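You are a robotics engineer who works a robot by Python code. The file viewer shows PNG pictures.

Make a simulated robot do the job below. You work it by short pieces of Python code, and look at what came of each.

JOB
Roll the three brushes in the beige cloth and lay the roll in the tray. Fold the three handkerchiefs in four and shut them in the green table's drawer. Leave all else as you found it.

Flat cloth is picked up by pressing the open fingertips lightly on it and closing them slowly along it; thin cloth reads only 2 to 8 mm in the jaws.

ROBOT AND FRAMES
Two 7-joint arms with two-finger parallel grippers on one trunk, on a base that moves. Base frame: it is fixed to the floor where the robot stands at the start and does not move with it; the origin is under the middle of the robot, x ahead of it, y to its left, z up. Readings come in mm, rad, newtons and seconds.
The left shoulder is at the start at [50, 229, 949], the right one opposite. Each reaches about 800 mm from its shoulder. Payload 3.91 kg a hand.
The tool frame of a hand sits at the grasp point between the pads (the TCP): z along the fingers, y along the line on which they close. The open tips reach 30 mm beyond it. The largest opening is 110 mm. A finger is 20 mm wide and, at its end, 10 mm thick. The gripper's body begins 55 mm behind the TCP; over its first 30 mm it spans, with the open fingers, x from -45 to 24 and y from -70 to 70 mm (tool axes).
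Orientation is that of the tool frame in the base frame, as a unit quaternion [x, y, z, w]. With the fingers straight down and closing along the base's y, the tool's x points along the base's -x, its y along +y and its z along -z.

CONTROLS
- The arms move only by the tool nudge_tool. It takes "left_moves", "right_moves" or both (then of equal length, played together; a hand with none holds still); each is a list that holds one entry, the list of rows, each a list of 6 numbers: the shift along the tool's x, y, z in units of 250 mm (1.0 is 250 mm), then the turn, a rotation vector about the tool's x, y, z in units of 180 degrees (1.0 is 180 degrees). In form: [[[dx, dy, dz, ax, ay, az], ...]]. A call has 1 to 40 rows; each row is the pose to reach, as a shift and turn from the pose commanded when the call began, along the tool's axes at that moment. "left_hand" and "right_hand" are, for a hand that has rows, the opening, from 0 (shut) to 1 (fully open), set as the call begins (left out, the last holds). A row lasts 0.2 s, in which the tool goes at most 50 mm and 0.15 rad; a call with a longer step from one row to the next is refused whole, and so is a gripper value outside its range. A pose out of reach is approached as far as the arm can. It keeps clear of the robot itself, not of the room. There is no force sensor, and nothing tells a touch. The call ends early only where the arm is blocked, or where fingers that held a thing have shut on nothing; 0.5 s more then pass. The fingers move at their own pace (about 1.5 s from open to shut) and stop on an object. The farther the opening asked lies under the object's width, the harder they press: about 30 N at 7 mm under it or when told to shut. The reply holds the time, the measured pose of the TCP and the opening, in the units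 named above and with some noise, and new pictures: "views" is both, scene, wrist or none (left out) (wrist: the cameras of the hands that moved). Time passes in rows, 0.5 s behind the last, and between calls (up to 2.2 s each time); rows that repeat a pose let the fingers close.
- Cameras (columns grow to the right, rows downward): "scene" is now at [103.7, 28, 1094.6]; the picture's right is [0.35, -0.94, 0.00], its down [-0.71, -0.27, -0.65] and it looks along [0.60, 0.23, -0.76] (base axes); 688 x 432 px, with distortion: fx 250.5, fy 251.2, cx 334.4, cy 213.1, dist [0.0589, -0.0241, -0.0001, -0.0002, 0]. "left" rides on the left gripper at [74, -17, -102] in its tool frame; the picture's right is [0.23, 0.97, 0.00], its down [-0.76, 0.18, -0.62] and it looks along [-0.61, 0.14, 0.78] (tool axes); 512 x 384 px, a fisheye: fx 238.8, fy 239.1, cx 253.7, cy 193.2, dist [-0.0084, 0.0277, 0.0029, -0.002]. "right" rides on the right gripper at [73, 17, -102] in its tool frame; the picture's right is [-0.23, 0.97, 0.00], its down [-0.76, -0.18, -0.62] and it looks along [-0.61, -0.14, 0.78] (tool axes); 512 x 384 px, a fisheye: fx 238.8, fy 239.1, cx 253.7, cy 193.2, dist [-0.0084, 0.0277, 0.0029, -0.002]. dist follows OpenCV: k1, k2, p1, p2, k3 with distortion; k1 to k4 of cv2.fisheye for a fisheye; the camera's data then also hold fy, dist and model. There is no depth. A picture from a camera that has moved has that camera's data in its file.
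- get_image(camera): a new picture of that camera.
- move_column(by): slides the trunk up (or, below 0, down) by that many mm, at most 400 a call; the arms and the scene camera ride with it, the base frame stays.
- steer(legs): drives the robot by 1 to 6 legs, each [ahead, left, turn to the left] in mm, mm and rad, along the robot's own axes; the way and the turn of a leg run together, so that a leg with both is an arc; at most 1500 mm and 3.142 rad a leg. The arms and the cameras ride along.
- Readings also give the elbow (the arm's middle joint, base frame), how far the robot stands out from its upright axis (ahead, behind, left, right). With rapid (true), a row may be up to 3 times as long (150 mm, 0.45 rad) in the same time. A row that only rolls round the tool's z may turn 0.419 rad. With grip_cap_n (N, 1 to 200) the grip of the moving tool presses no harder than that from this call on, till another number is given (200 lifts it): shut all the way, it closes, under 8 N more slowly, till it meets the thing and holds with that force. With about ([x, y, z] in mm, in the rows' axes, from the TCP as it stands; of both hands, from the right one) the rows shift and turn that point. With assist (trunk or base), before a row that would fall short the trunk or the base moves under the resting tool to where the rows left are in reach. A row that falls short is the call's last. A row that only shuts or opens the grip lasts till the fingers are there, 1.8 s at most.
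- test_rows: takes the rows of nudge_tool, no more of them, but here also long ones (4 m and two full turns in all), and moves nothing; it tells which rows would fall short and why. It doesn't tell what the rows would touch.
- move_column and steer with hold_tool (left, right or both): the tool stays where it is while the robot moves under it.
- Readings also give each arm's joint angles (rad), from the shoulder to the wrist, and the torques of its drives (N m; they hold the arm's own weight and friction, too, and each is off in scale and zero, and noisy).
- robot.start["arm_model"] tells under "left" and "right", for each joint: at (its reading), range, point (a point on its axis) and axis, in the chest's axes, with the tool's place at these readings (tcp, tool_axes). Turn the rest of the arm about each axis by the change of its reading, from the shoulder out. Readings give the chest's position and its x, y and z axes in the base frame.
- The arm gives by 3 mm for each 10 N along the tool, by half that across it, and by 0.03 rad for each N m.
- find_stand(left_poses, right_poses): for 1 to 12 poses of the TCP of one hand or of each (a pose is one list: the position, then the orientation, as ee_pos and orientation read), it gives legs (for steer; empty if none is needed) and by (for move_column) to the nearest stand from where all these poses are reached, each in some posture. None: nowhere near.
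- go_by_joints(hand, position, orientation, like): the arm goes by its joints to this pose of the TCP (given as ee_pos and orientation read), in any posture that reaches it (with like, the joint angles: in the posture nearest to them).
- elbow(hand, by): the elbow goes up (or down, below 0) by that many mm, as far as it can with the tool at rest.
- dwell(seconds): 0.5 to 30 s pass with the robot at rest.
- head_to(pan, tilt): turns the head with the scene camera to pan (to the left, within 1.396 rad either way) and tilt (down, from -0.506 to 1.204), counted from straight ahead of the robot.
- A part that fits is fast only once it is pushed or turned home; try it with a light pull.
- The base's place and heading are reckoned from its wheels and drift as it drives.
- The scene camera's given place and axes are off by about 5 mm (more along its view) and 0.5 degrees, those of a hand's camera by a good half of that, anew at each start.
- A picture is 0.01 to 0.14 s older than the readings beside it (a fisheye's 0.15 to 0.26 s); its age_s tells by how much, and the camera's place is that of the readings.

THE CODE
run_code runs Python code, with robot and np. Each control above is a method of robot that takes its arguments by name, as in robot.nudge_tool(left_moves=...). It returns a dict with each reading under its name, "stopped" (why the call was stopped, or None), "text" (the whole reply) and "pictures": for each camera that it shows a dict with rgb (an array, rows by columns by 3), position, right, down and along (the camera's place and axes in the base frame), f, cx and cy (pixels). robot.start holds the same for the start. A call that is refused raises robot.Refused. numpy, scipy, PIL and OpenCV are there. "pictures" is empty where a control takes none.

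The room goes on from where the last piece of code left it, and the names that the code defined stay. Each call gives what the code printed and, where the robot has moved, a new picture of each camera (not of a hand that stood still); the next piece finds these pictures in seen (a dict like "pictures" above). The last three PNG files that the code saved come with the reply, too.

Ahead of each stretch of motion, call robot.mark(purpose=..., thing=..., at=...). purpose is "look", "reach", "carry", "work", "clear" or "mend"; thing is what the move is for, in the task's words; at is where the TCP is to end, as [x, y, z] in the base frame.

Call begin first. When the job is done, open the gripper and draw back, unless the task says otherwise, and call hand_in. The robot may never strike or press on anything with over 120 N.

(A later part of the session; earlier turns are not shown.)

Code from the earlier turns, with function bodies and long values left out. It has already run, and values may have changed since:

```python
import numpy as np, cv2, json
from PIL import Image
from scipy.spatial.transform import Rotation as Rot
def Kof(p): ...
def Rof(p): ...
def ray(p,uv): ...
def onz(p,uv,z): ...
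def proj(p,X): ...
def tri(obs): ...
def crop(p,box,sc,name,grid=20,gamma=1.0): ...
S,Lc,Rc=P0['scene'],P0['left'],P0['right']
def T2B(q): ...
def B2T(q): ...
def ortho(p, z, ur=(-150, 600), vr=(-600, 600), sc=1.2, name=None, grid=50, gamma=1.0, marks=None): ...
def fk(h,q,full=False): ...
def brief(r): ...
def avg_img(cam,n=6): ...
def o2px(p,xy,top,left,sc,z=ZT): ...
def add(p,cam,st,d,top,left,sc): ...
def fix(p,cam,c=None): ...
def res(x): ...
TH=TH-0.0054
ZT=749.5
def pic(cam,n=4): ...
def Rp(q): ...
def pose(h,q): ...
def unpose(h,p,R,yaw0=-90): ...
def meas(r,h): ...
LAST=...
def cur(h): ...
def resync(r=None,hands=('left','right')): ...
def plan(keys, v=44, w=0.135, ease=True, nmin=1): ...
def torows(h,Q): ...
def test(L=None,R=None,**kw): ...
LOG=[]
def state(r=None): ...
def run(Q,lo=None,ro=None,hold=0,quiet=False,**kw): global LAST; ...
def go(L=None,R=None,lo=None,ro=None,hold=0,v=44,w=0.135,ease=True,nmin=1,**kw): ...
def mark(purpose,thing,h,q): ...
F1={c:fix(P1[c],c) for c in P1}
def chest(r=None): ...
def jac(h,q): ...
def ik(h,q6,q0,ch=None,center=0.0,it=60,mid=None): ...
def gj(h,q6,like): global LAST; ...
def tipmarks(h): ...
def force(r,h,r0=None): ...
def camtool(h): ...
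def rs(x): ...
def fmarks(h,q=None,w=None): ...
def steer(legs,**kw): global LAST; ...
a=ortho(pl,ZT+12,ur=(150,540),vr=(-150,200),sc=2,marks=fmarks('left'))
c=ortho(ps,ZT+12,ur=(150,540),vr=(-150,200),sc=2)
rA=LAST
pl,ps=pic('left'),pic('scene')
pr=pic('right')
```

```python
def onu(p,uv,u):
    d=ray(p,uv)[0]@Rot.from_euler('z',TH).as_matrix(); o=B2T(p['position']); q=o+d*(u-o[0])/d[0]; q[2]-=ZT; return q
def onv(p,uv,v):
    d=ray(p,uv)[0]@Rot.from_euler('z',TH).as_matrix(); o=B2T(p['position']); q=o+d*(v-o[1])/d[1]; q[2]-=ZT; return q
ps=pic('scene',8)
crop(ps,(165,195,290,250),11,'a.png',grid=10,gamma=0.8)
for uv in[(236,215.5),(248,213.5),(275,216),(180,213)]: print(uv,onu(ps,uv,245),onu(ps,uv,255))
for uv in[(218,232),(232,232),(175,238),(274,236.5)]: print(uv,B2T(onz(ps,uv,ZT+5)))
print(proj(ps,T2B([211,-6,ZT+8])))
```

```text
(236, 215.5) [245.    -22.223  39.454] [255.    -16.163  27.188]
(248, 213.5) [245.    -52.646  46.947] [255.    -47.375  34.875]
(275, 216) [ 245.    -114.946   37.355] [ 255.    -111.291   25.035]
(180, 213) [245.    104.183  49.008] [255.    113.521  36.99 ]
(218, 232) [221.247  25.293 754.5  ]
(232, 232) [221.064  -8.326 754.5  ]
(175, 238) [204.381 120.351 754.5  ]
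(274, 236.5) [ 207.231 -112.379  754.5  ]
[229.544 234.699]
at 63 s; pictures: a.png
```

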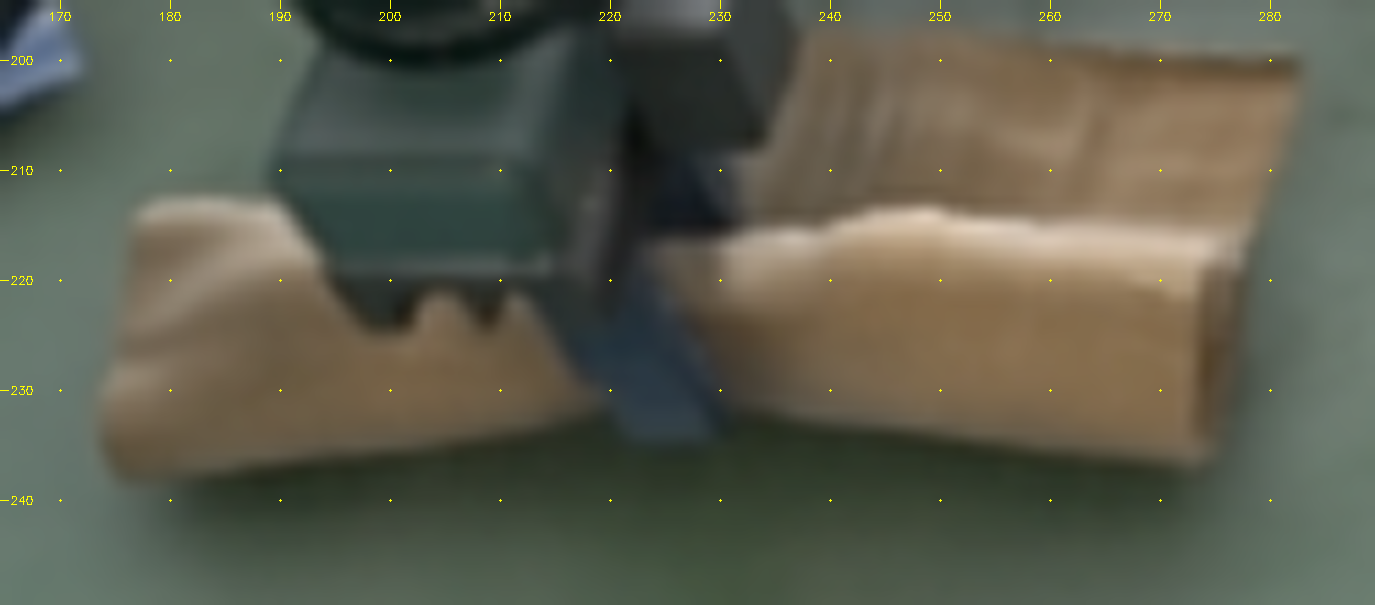

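```python
pth=[[238,-4,60,-90,-4,0],[255,0,102,-90,-8,0],[310,6,92,-90,-14,0],[370,14,62,-90,-22,0],[430,19,48,-90,-30,0],[470,19,40,-90,-35,0]]
test(L=pth+[[478,19,22,-90,-35,0]])
mark('carry','the roll into the tray','left',[478,19,22,-90,-35,0])
go(L=pth,v=30)
pl,ps=pic('left'),pic('scene')
crop(ps,(170,110,330,230),7,'b.png',gamma=0.8); crop(pl,(100,0,420,240),4,'a.png',gamma=0.7)
```

```text
10 rows: every row is in reach
STOPPED stopped in row 4 (left hand): the held thing left the tool; the commanded pose is now the measured one
L [245.   -1.4  87.8 -90.1  -6.3   0.1] err [0. 0. 0.] open 3.6 q [ 1.2   0.87 -1.28  1.73  1.26 -1.54 -0.76]
R [ 289.7 -468.1   90.2  -90.1    0.1   -0.1] err [-0.   0.5  0.1] open 24.1 q [ 1.5   0.67 -1.63  1.4  -1.61  1.45 -0.83]
t 64.4 stopped stopped in row 4 (left hand): the held thing left the tool; the commanded pose is now the measured one chest z 1117.6
Traceback (most recent call last):
  File "code35", line 5, in <module>
    go(L=pth,v=30)
    ~~^^^^^^^^^^^^
  File "code8", line 79, in go
    return run(plan(keys,v,w,ease,nmin),lo,ro,hold,**kw)
  File "code8", line 74, in run
    print('STOPPED',r['stopped']); resync(r,Q.keys()); state(); raise RuntimeError('stopped')
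                                                                ^^^^^^^^^^^^^^^^^^^^^^^^^^^^^
RuntimeError: stopped
at 64 s; pictures: scene, left
```

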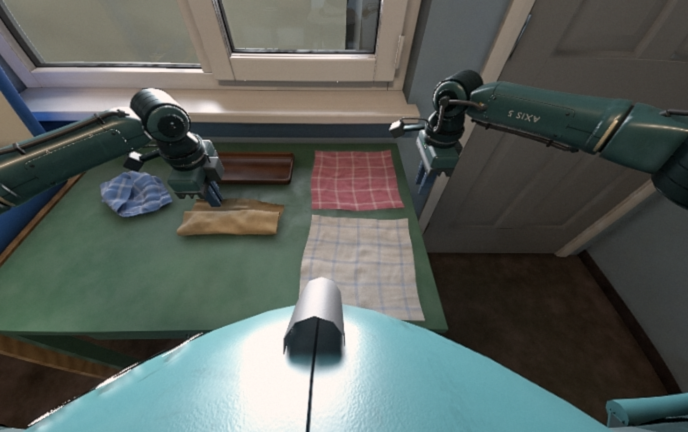

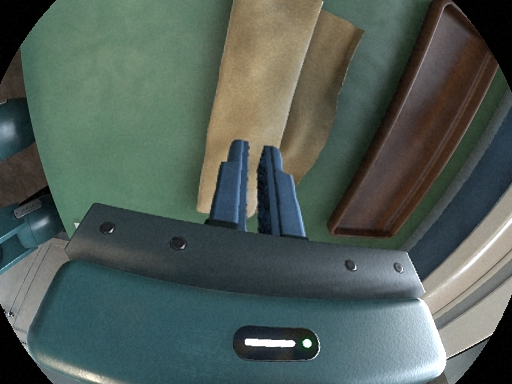

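```python
pl,ps=pic('left'),pic('scene',8)
crop(ps,(165,180,300,250),10,'b.png',grid=10,gamma=0.8)
a=ortho(pl,ZT+12,ur=(150,400),vr=(-150,150),sc=2.5); c=ortho(ps,ZT+12,ur=(150,400),vr=(-150,150),sc=2.5)
Image.fromarray(np.hstack([a,c])).save('a.png'); crop(pl,(150,0,420,240),4,'c.png',gamma=0.8)
print(LAST['text'])
```

```text
t: 64.4
left_ee_pos: [668.0, 205.1, 865.4]
left_orientation: [0.563, 0.824, 0.045, 0.032]
left_opening: 3.6
left_joint angles: [1.204, 0.874, -1.279, 1.731, 1.264, -1.538, -0.756]
left_joint torques: [12.37, 1.91, 6.2, 1.32, -0.07, 0.1, 0.03]
left_elbow: [369.0, 308.9, 1046.1]
right_ee_pos: [883.2, -212.0, 871.4]
right_orientation: [0.564, 0.826, 0.0, -0.001]
right_opening: 24.1
right_joint angles: [1.496, 0.668, -1.634, 1.405, -1.609, 1.454, -0.826]
right_joint torques: [10.89, 0.41, 9.39, 0.34, 0.1, 0.08, -0.14]
right_elbow: [735.0, -471.0, 1097.1]
left joints allow a turn about the tool's z of: [2.269, -3.84]
trunk travel left (down, up): [-338.0, 165.0]
robot x, y, heading: [301.3, -210.5, 0.377]
stands out: [590.0, 300.0, 530.0, 470.0]
chest position: [302.6, -206.1, 1117.6]
chest axes: [[0.9301, 0.3674, -0.0001], [-0.3674, 0.9301, 0.0], [0.0001, 0.0, 1.0]]
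head pan, tilt: [0.002, 0.869]
stopped in row 4 (left hand): the held thing left the tool; the commanded pose is now the measured one
at 64 s; pictures: b.png, a.png, c.png
```

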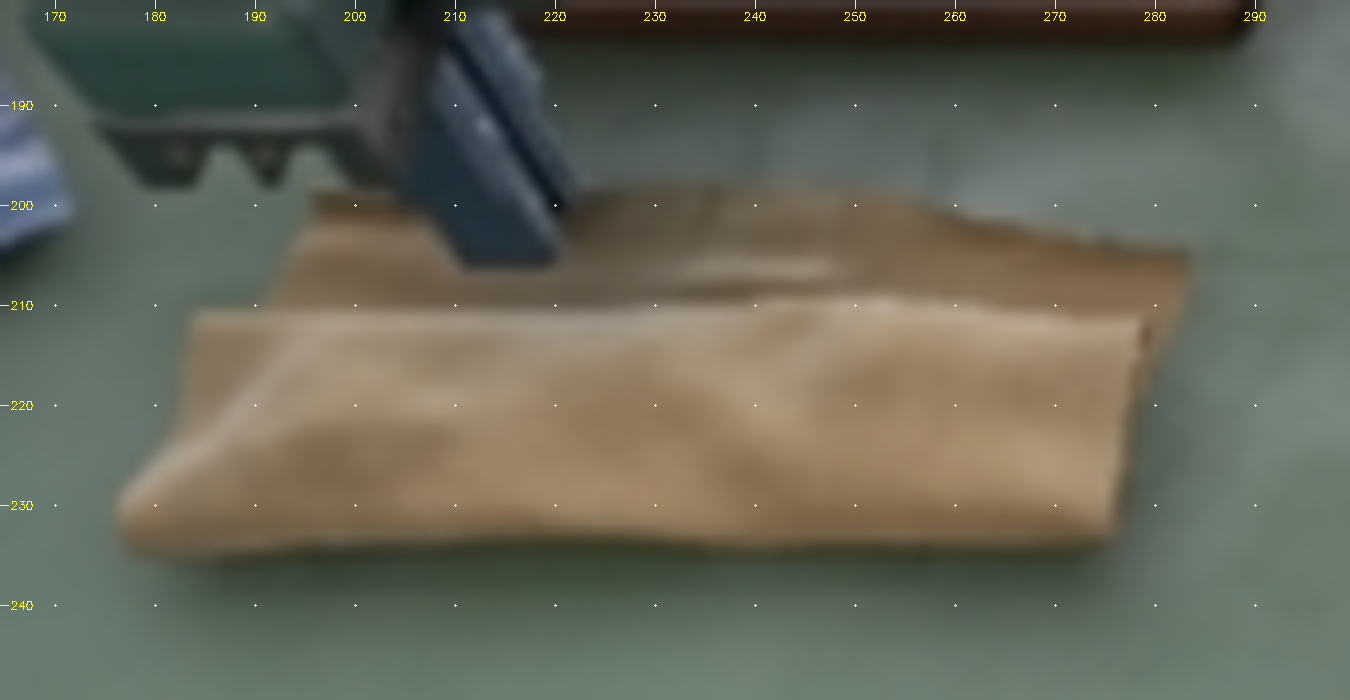

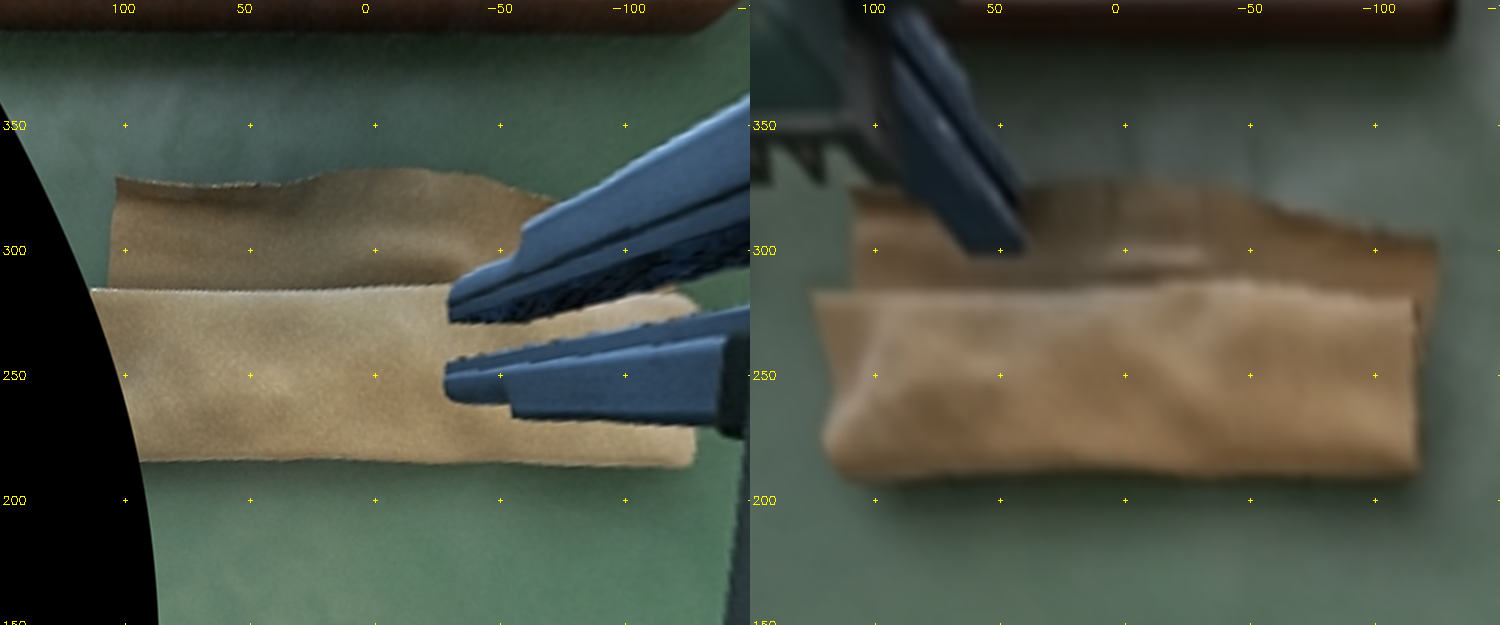

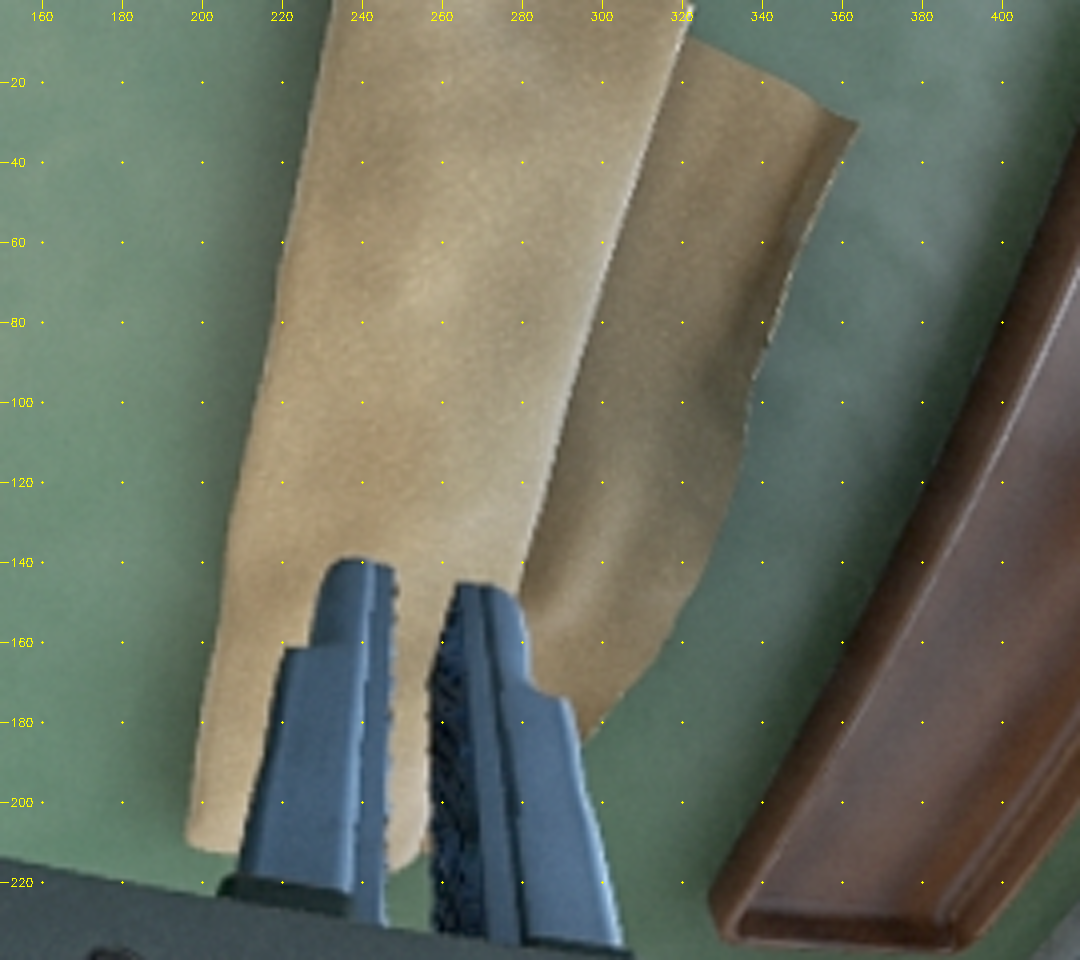

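```python
print(force(LOG[-2],'left',LOG[-3]))
mark('mend','the roll','left',[250,100,50,-90,0,0])
r=steer([[0,290,0]])
go(L=[[250,101,48,-90,0,0]],R=[[250,-104,48,-90,0,0]],lo=92,ro=92)
pl,pr,ps=pic('left'),pic('right'),pic('scene')
a=ortho(pl,ZT+12,ur=(150,400),vr=(-20,180),sc=2.5,marks=fmarks('left')); b=ortho(pr,ZT+12,ur=(150,400),vr=(-180,20),sc=2.5,marks=fmarks('right')); c=ortho(ps,ZT+12,ur=(150,400),vr=(-150,150),sc=2.5)
Image.fromarray(np.hstack([a,b,c])).save('a.png')
```

```text
[ 0.739 -0.222  2.424]
L [246.1 289.5  88.  -90.   -6.1   0.2] err [0. 0. 0.] open 0.0 q [ 1.2   0.87 -1.28  1.73  1.26 -1.54 -0.76]
R [ 290.2 -177.5   90.3  -90.1    0.1    0.1] err [0. 0. 0.] open 24.1 q [ 1.5   0.67 -1.63  1.4  -1.61  1.45 -0.83]
t 67.4 stopped None chest z 1117.6
[-247.636   40.722 1117.6  ] [194.9, 65.5, 0.375] [590.0, 300.0, 530.0, 470.0]
L [250.5 101.8  47.7 -90.1   0.1  -0.2] err [ 0.5  0.8 -0.3] open 91.7 q [ 1.2   0.33 -1.36  1.41  1.22 -1.6  -0.53]
R [ 250.5 -104.4   47.7  -90.2   -0.1   -0.1] err [ 0.5 -0.4 -0.3] open 92.1 q [ 1.42  0.57 -1.67  1.54 -1.69  1.39 -0.58]
t 69.8 stopped None chest z 1117.9
at 70 s; pictures: scene, right, left, a.png
```

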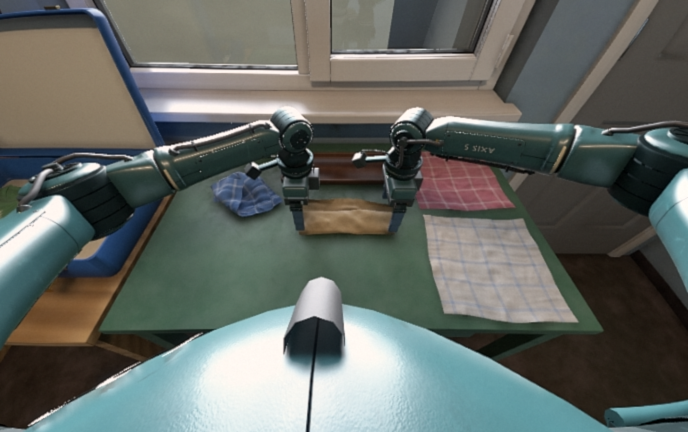

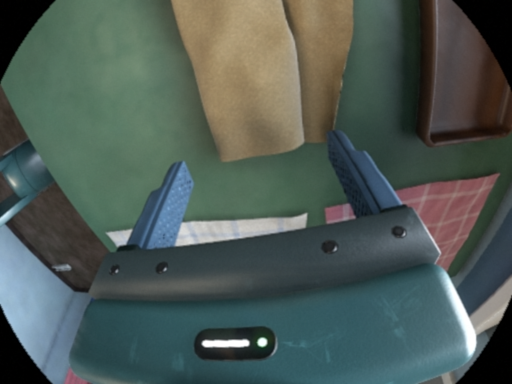

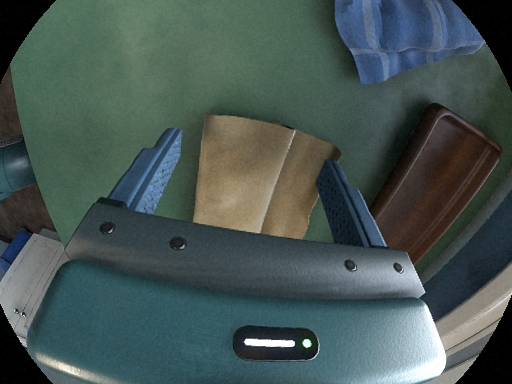

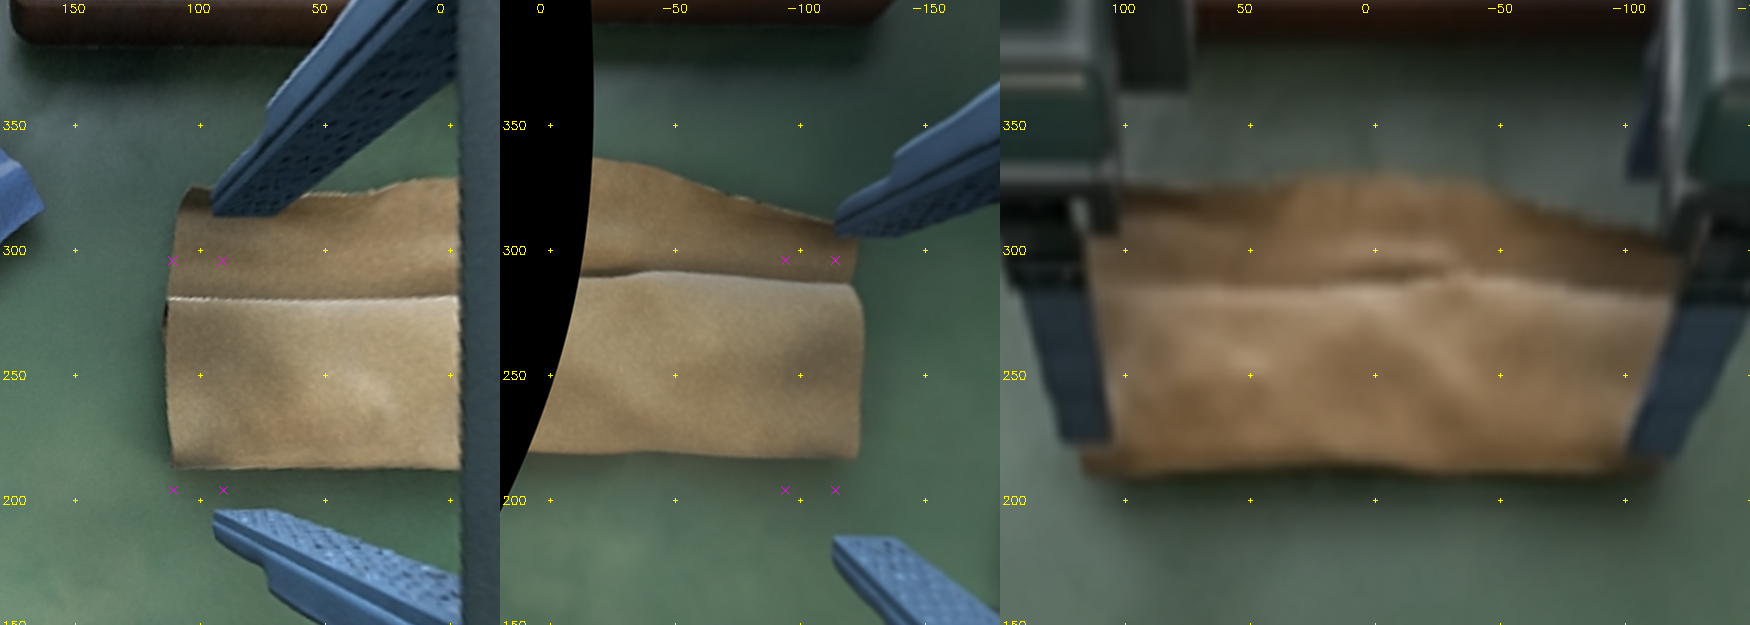

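```python
rA=LAST
mark('reach','ends of the roll','left',[248,95,4.5,-90,0,0])
go(L=[[248,96,4.5,-90,0,0]],R=[[252,-104,3,-90,0,0]],v=22); print(force(LAST,'left',rA),force(LAST,'right',rA))
mark('work','ends of the roll','left',[250,92,4.5,-90,0,0])
go(L=[[251,93,4.5,-90,0,0]],R=[[255,-101,3,-90,0,0]],lo=0,ro=0,ease=False,nmin=6,hold=3,grip_cap_n=25)
print(force(LAST,'left',rA),force(LAST,'right',rA))
pl,pr,ps=pic('left'),pic('right'),pic('scene')
crop(ps,(270,170,430,260),8,'b.png',gamma=0.8)
```

```text
L [248.9  96.3   4.2 -90.1   0.1  -0.1] err [ 0.9  0.3 -0.3] open 91.7 q [ 1.14  0.3  -1.39  1.35  1.16 -1.52 -0.55]
R [ 252.4 -104.9    2.4  -90.1    0.    -0. ] err [ 0.4 -0.9 -0.6] open 92.1 q [ 1.34  0.54 -1.7   1.47 -1.74  1.31 -0.6 ]
t 71.0 stopped None chest z 1117.9
[ 1.145 -1.224  1.798] [ 0.282 -1.098  0.6  ]
L [251.3  94.4   4.4 -90.1  -0.   -0.2] err [ 0.3  1.4 -0.1] open 9.2 q [ 1.14  0.29 -1.39  1.33  1.16 -1.52 -0.56]
R [ 255.1 -102.2    3.1  -90.2   -0.1    0.1] err [ 0.1 -1.2  0.1] open 9.6 q [ 1.35  0.53 -1.7   1.45 -1.74  1.32 -0.61]
t 75.2 stopped None chest z 1117.9
[-0.164  2.592  1.874] [ 0.794 -4.067  0.985]
at 76 s; pictures: scene, right, left, b.png
```

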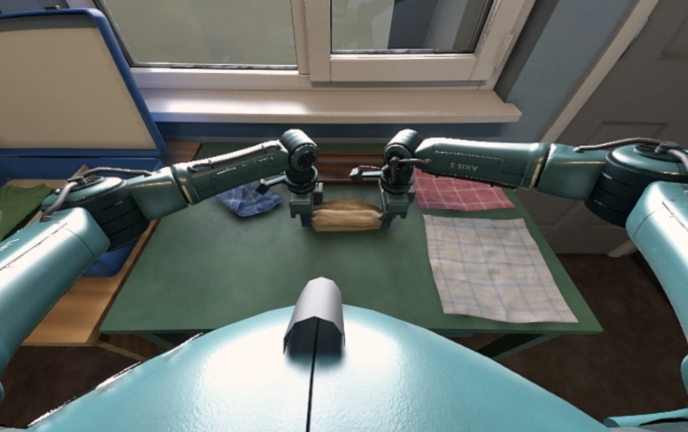

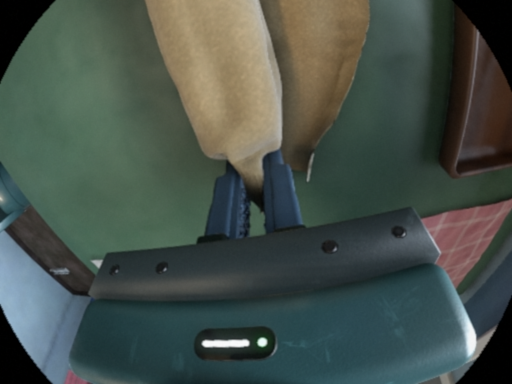

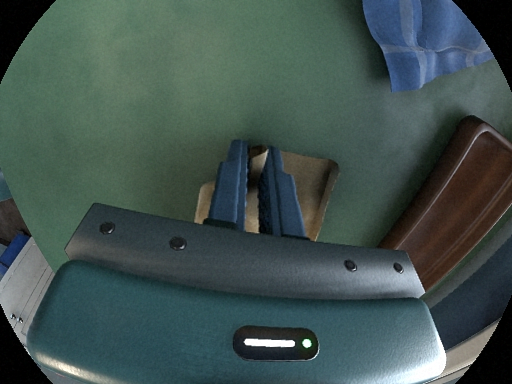

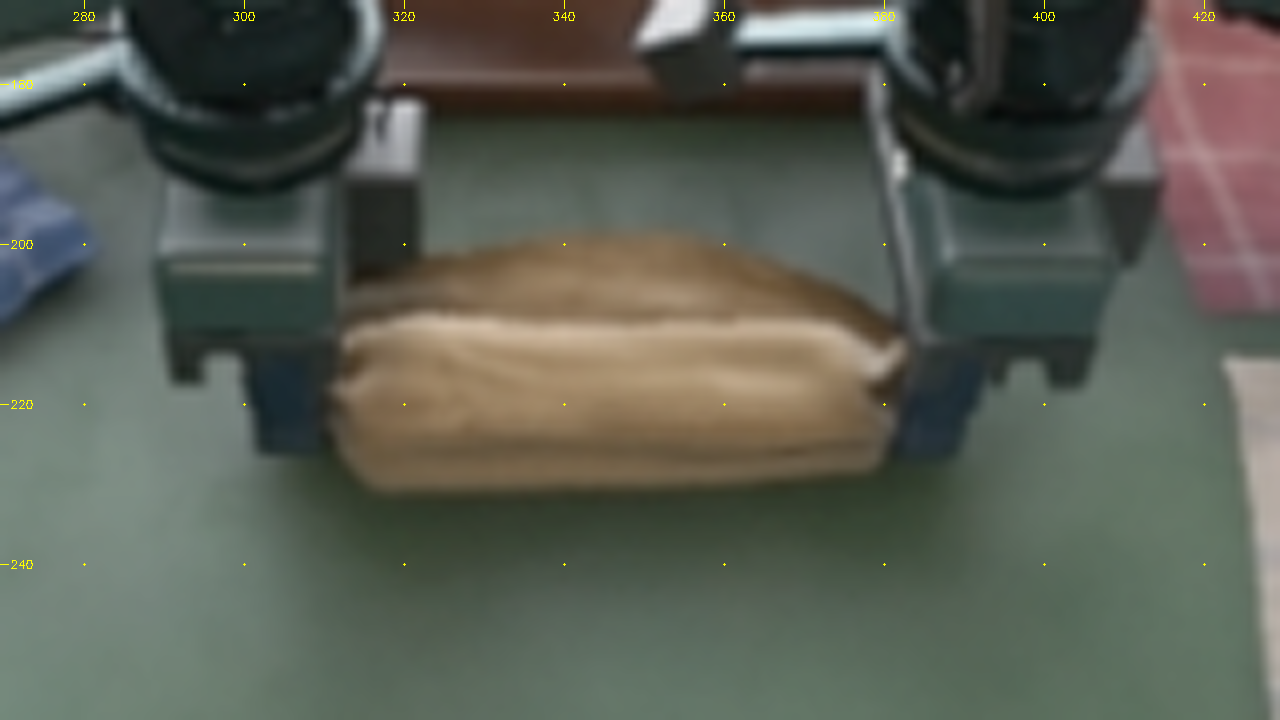

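```python
mark('carry','the roll into the tray','left',[465,118,20,-90,-33,0])
go(L=[[255,95,30,-90,-1,0],[280,100,72,-90,-6,0]],R=[[259,-101,28.5,-90,-1,0],[284,-96,70.5,-90,-6,0]],v=16)
pl,pr,ps=pic('left'),pic('right'),pic('scene')
crop(ps,(270,140,430,240),8,'b.png',gamma=0.8)
```

```text
L [280.6 100.6  72.4 -90.   -5.9  -0. ] err [0.6 0.6 0.4] open 8.6 q [ 1.26  0.32 -1.36  1.4   1.17 -1.57 -0.54]
R [284.7 -97.1  70.5 -90.2  -6.   -0.2] err [ 0.7 -1.1 -0. ] open 9.6 q [ 1.46  0.54 -1.64  1.5  -1.75  1.37 -0.58]
t 77.8 stopped None chest z 1117.2
at 78 s; pictures: scene, right, left, b.png
```

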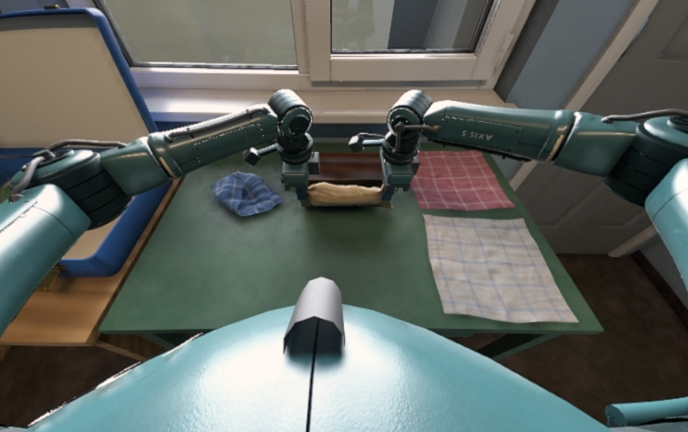

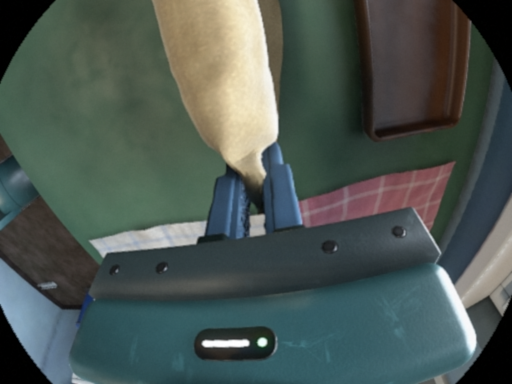

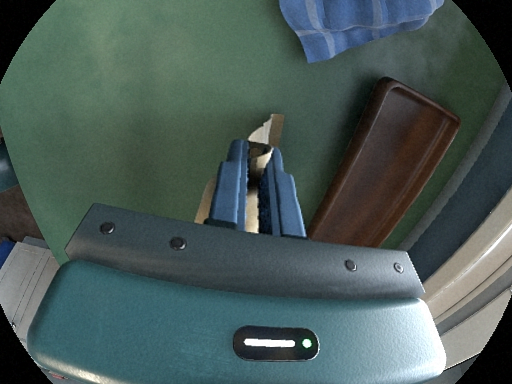

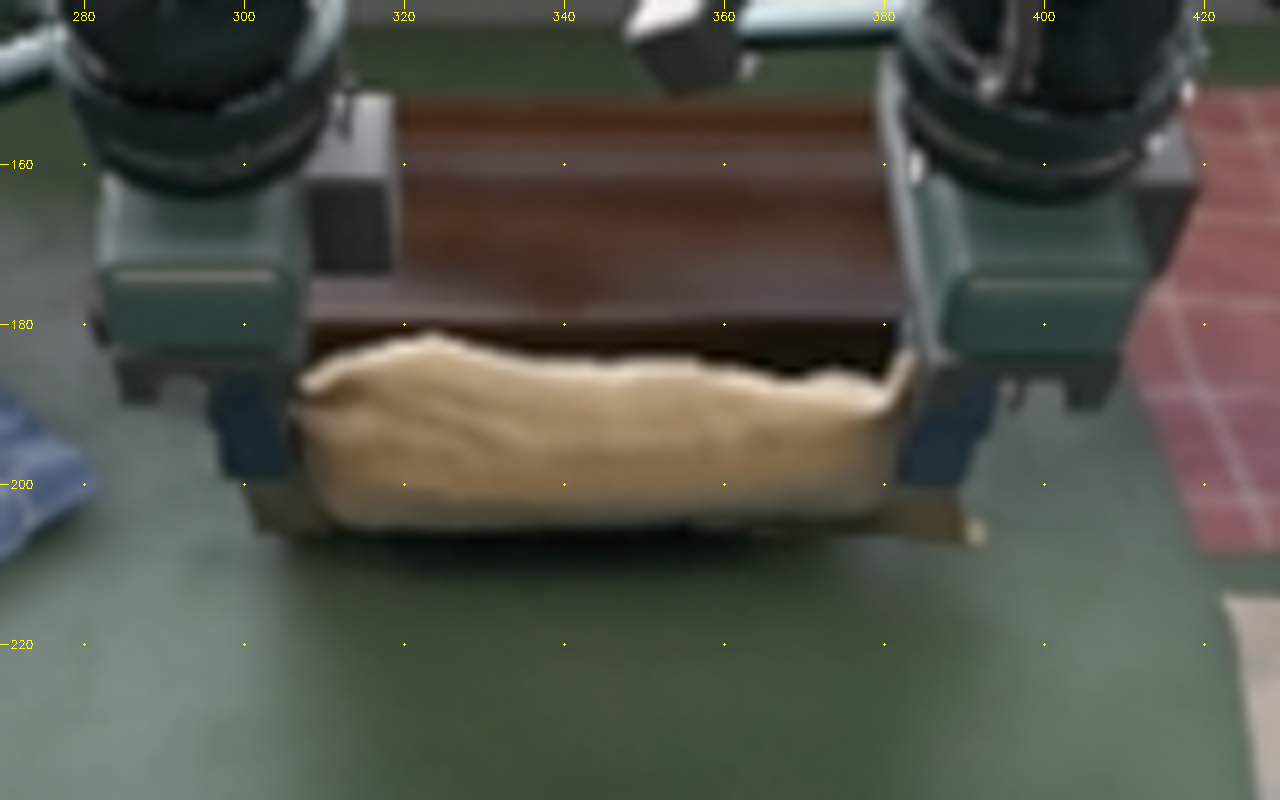

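```python
print(onu(ps,(345,205),268),onu(ps,(391,207),295),onu(ps,(345,184.5),290))
pth=[(335,9,64,-14),(392,17,50,-23),(430,21,38,-29),(456,21,28,-33)]
Lq=[[u,100+dv,z,-90,l,0] for u,dv,z,l in pth]; Rq=[[u+4,-96+dv,z-1.5,-90,l,0] for u,dv,z,l in pth]
test(L=Lq+[[464,121,16,-90,-35,0]],R=Rq+[[468,-75,15,-90,-35,0]])
```

```text
[268.      4.526  51.936] [ 295.    -118.945   13.184] [290.      5.578  99.75 ]
6 rows: every row is in reach
at 78 s; pictures: scene
```

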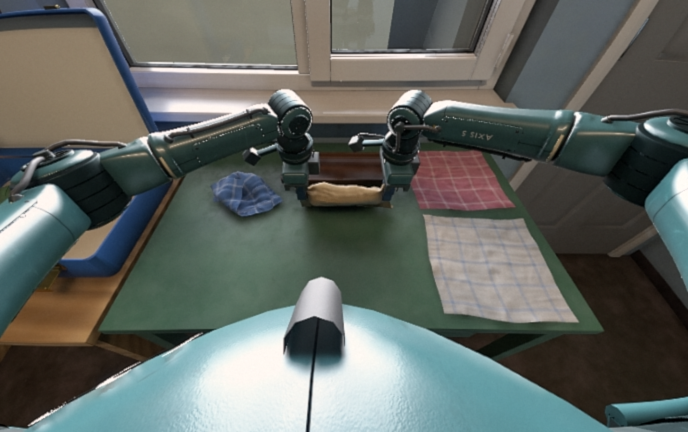

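```python
pth=[(335,9,66,-14),(392,17,54,-23),(430,21,44,-29),(456,21,30,-33),(464,21,19,-35)]
Lq=[[u,100+dv,z,-90,l,0] for u,dv,z,l in pth]; Rq=[[u+4,-96+dv,z-1.5,-90,l,0] for u,dv,z,l in pth]
rA=LAST
go(L=Lq,R=Rq,v=22)
pl,pr,ps=pic('left'),pic('right'),pic('scene')
crop(ps,(270,120,430,220),8,'b.png',gamma=0.7); crop(pr,(130,0,400,240),4,'a.png',gamma=0.7); crop(pl,(130,40,400,240),4,'c.png',gamma=0.7)
```

```text
L [464.3 121.   19.2 -90.3 -35.1   0.4] err [ 0.3 -0.   0.2] open 4.3 q [ 1.2   0.11 -1.4   0.76  0.78 -0.92 -0.74]
R [467.6 -76.1  17.9 -90.3 -35.    0.2] err [-0.4 -1.1  0.4] open 9.2 q [ 1.32  0.2  -1.69  0.82 -2.13  0.83 -0.67]
t 80.4 stopped None chest z 1117.3
at 80 s; pictures: scene, right, left, b.png, a.png, c.png
```

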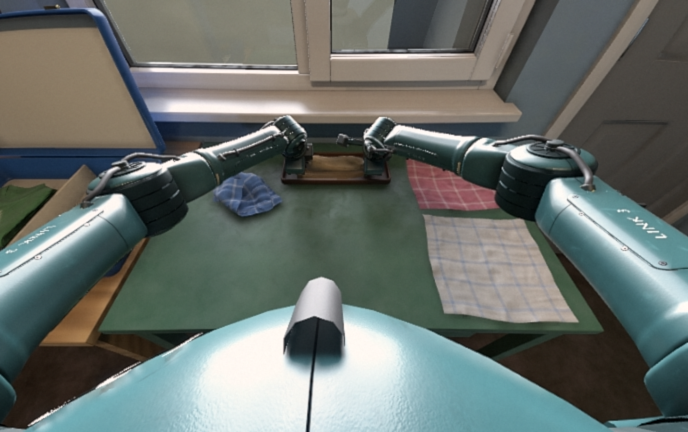

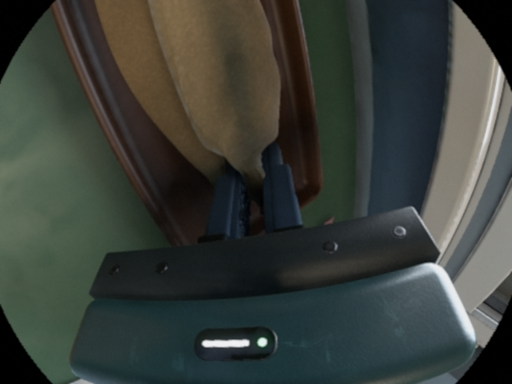

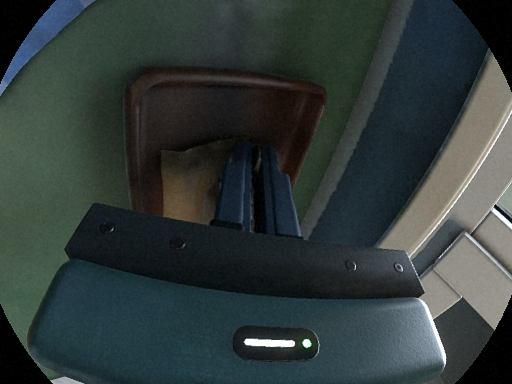

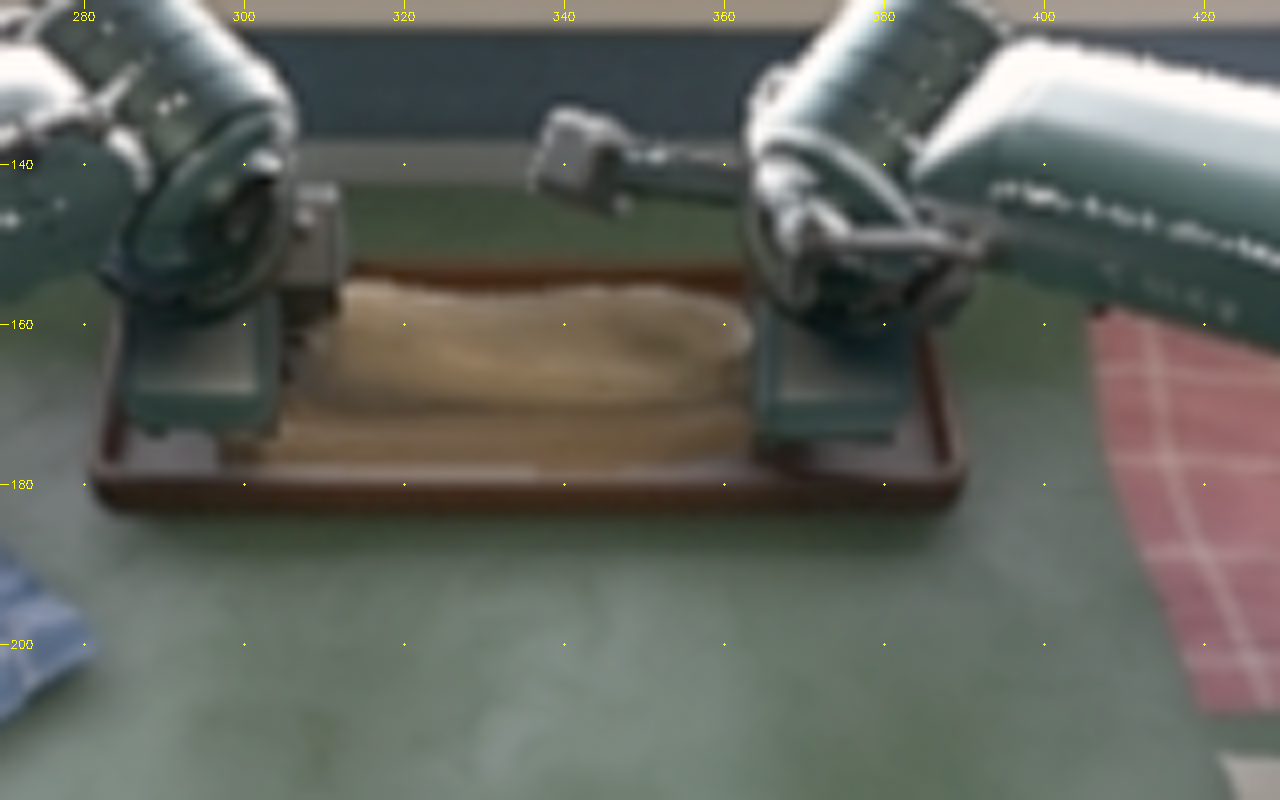

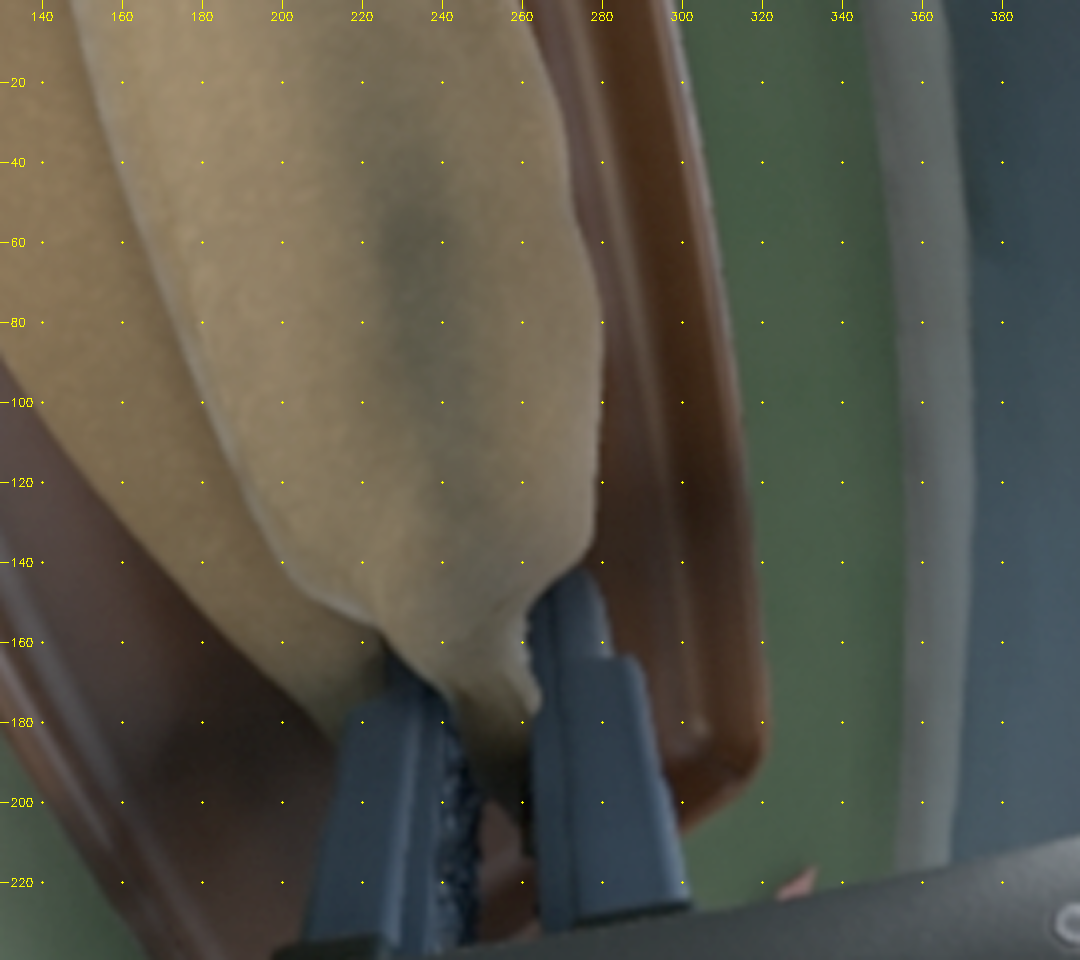

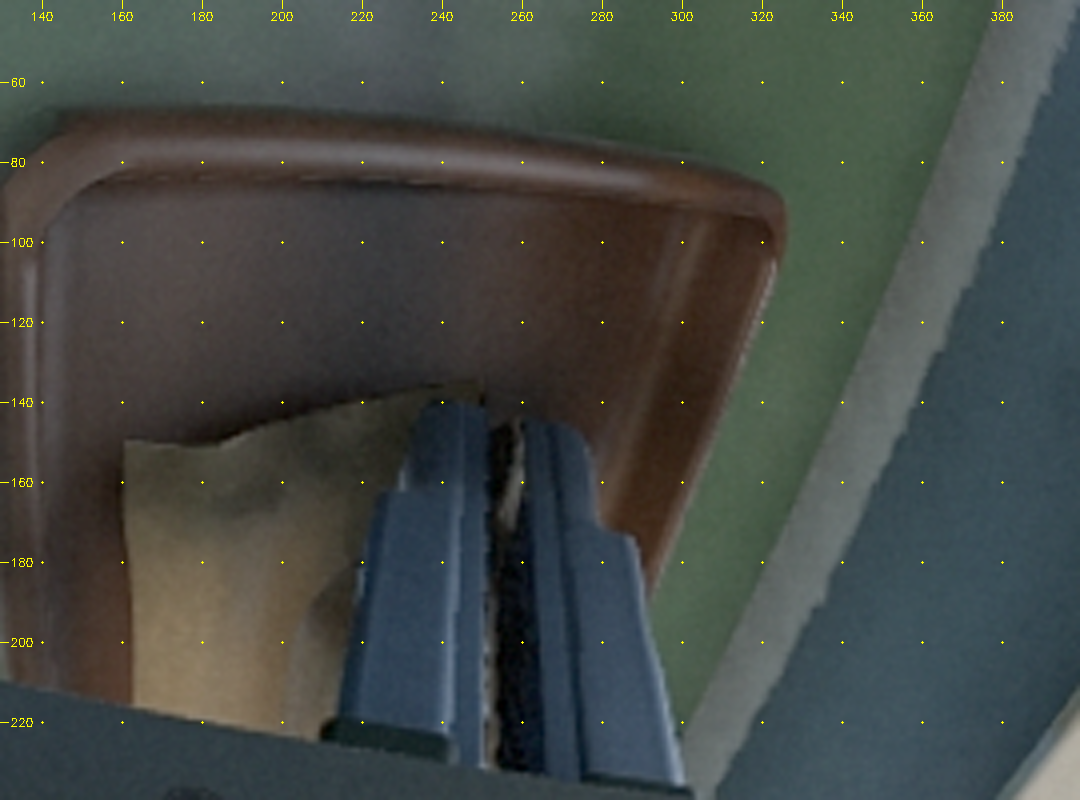

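```python
mark('clear','the roll','left',[400,150,100,-90,-25,0])
go(L=[[462,122,17,-90,-35,0]],R=[[466,-76,16,-90,-35,0]],lo=28,ro=30,ease=False,nmin=2,hold=1,quiet=True)
go(L=[[454,132,30,-90,-35,0],[420,150,80,-90,-30,0],[360,190,105,-90,-15,0]],R=[[458,-86,29,-90,-35,0],[424,-100,80,-90,-30,0],[350,-110,105,-90,-15,0]],v=30)
pl,pr,ps=pic('left'),pic('right'),pic('scene',8)
crop(ps,(270,130,410,200),10,'b.png',gamma=0.7)
a=ortho(pl,ZT+15,ur=(360,540),vr=(-150,200),sc=2.5,gamma=.7); b=ortho(pr,ZT+15,ur=(360,540),vr=(-150,200),sc=2.5,gamma=.7)
Image.fromarray(np.vstack([a,b])).save('a.png')
```

```text
L [360.1 189.8 104.8 -90.2 -15.1  -0.3] err [ 0.1 -0.2 -0.2] open 28.4 q [ 1.32  0.46 -1.33  1.3   1.13 -1.45 -0.77]
R [ 350.2 -110.2  104.2  -90.1  -14.9   -0.1] err [ 0.2 -0.2 -0.8] open 30.4 q [ 1.52  0.51 -1.65  1.36 -1.79  1.29 -0.68]
t 83.6 stopped None chest z 1116.5
at 84 s; pictures: scene, right, left, b.png, a.png
```

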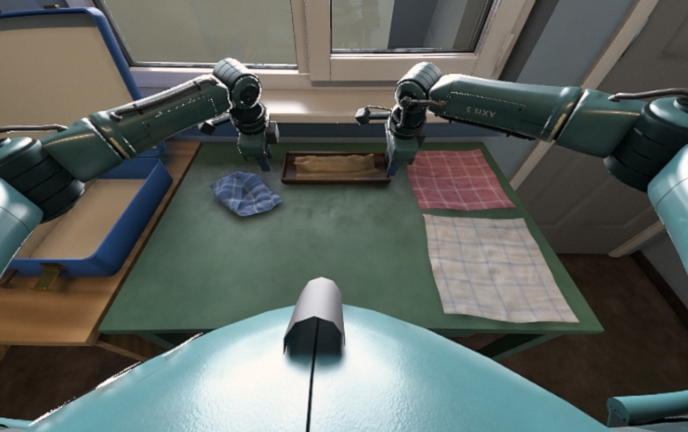

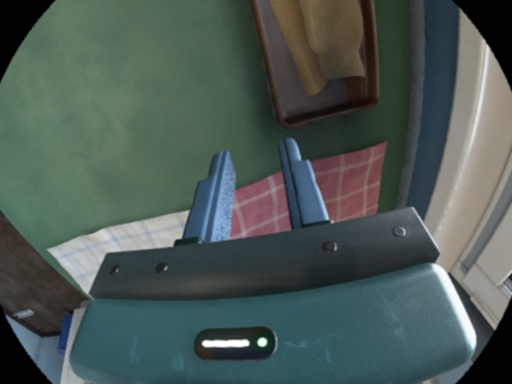

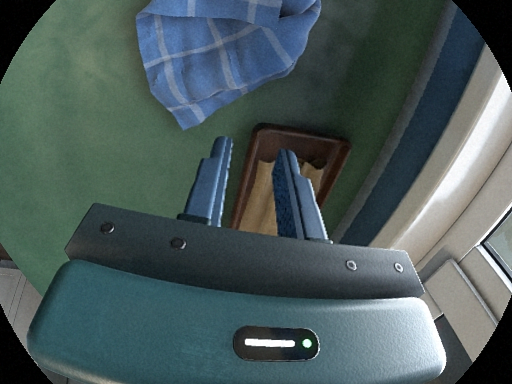

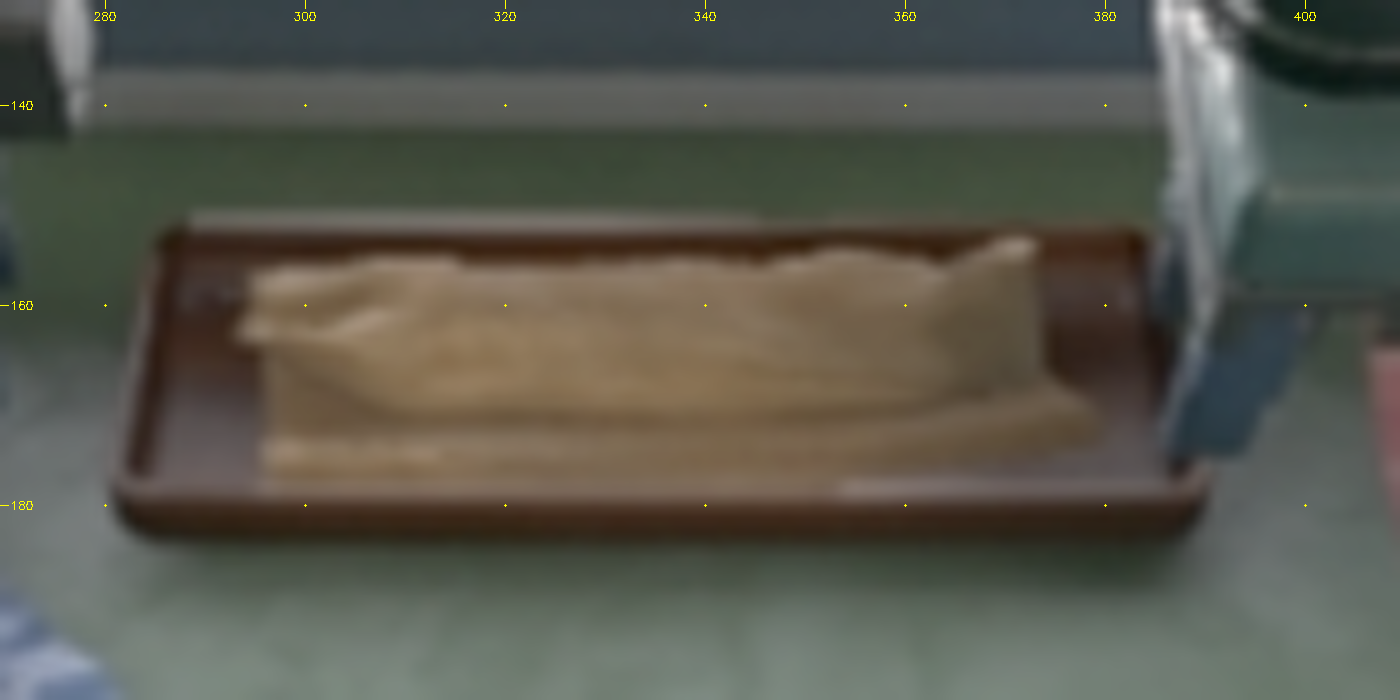

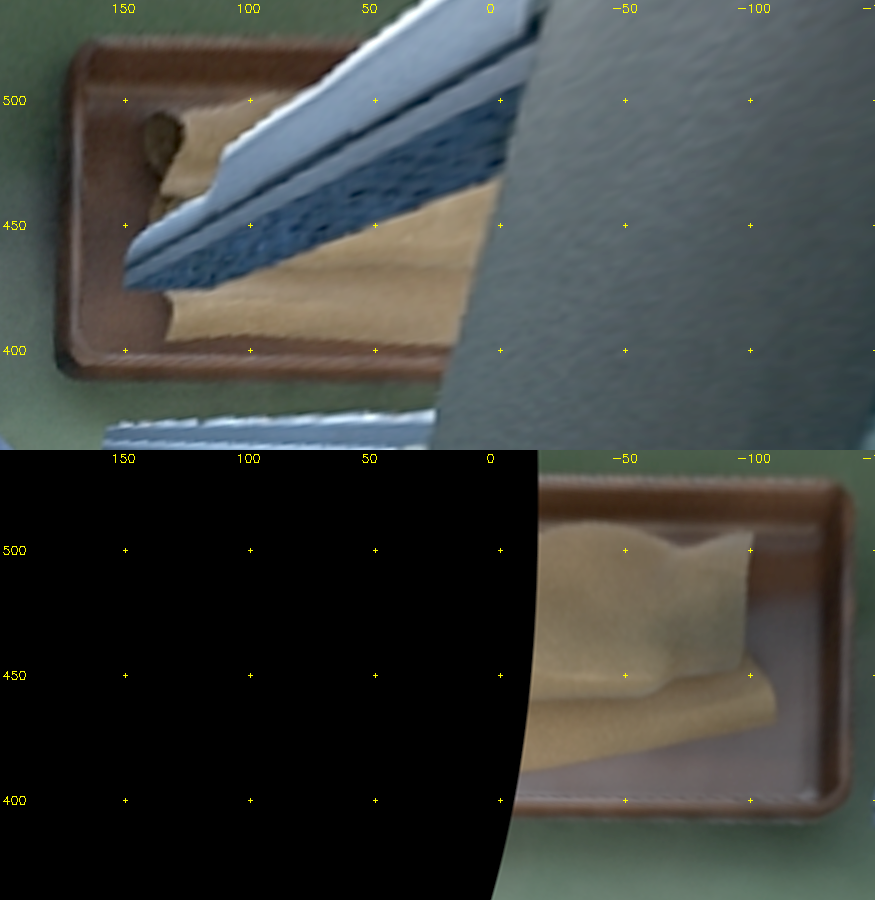

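```python
for u in(470,480,490,500): print(u,onu(ps,(335,156),u).round(),onu(ps,(353,154.5),u).round(),onu(pr,proj(pr,T2B([505,-22,ZT+15])),u).round())
print(B2T(onz(ps,(335,171.5),ZT+8)))
crop(pl,(110,0,340,140),6,'a.png',gamma=0.8)
crop(pl,(220,110,360,240),7,'c.png',gamma=0.6)
ims=[ortho(p_,ZT+10,ur=(240,480),vr=(150,410),sc=2.6) for p_ in (F1['left'],ps)]
Image.fromarray(np.hstack(ims)).save('b.png')
```

```text
470 [470.  28.  43.] [470. -26.  48.] [470. -25.  60.]
480 [480.  27.  35.] [480. -27.  40.] [480. -24.  47.]
490 [490.  27.  27.] [490. -28.  33.] [490. -23.  34.]
500 [500.  27.  20.] [500. -29.  25.] [500. -22.  21.]
[440.785  27.578 757.5  ]
at 84 s; pictures: a.png, c.png, b.png
```

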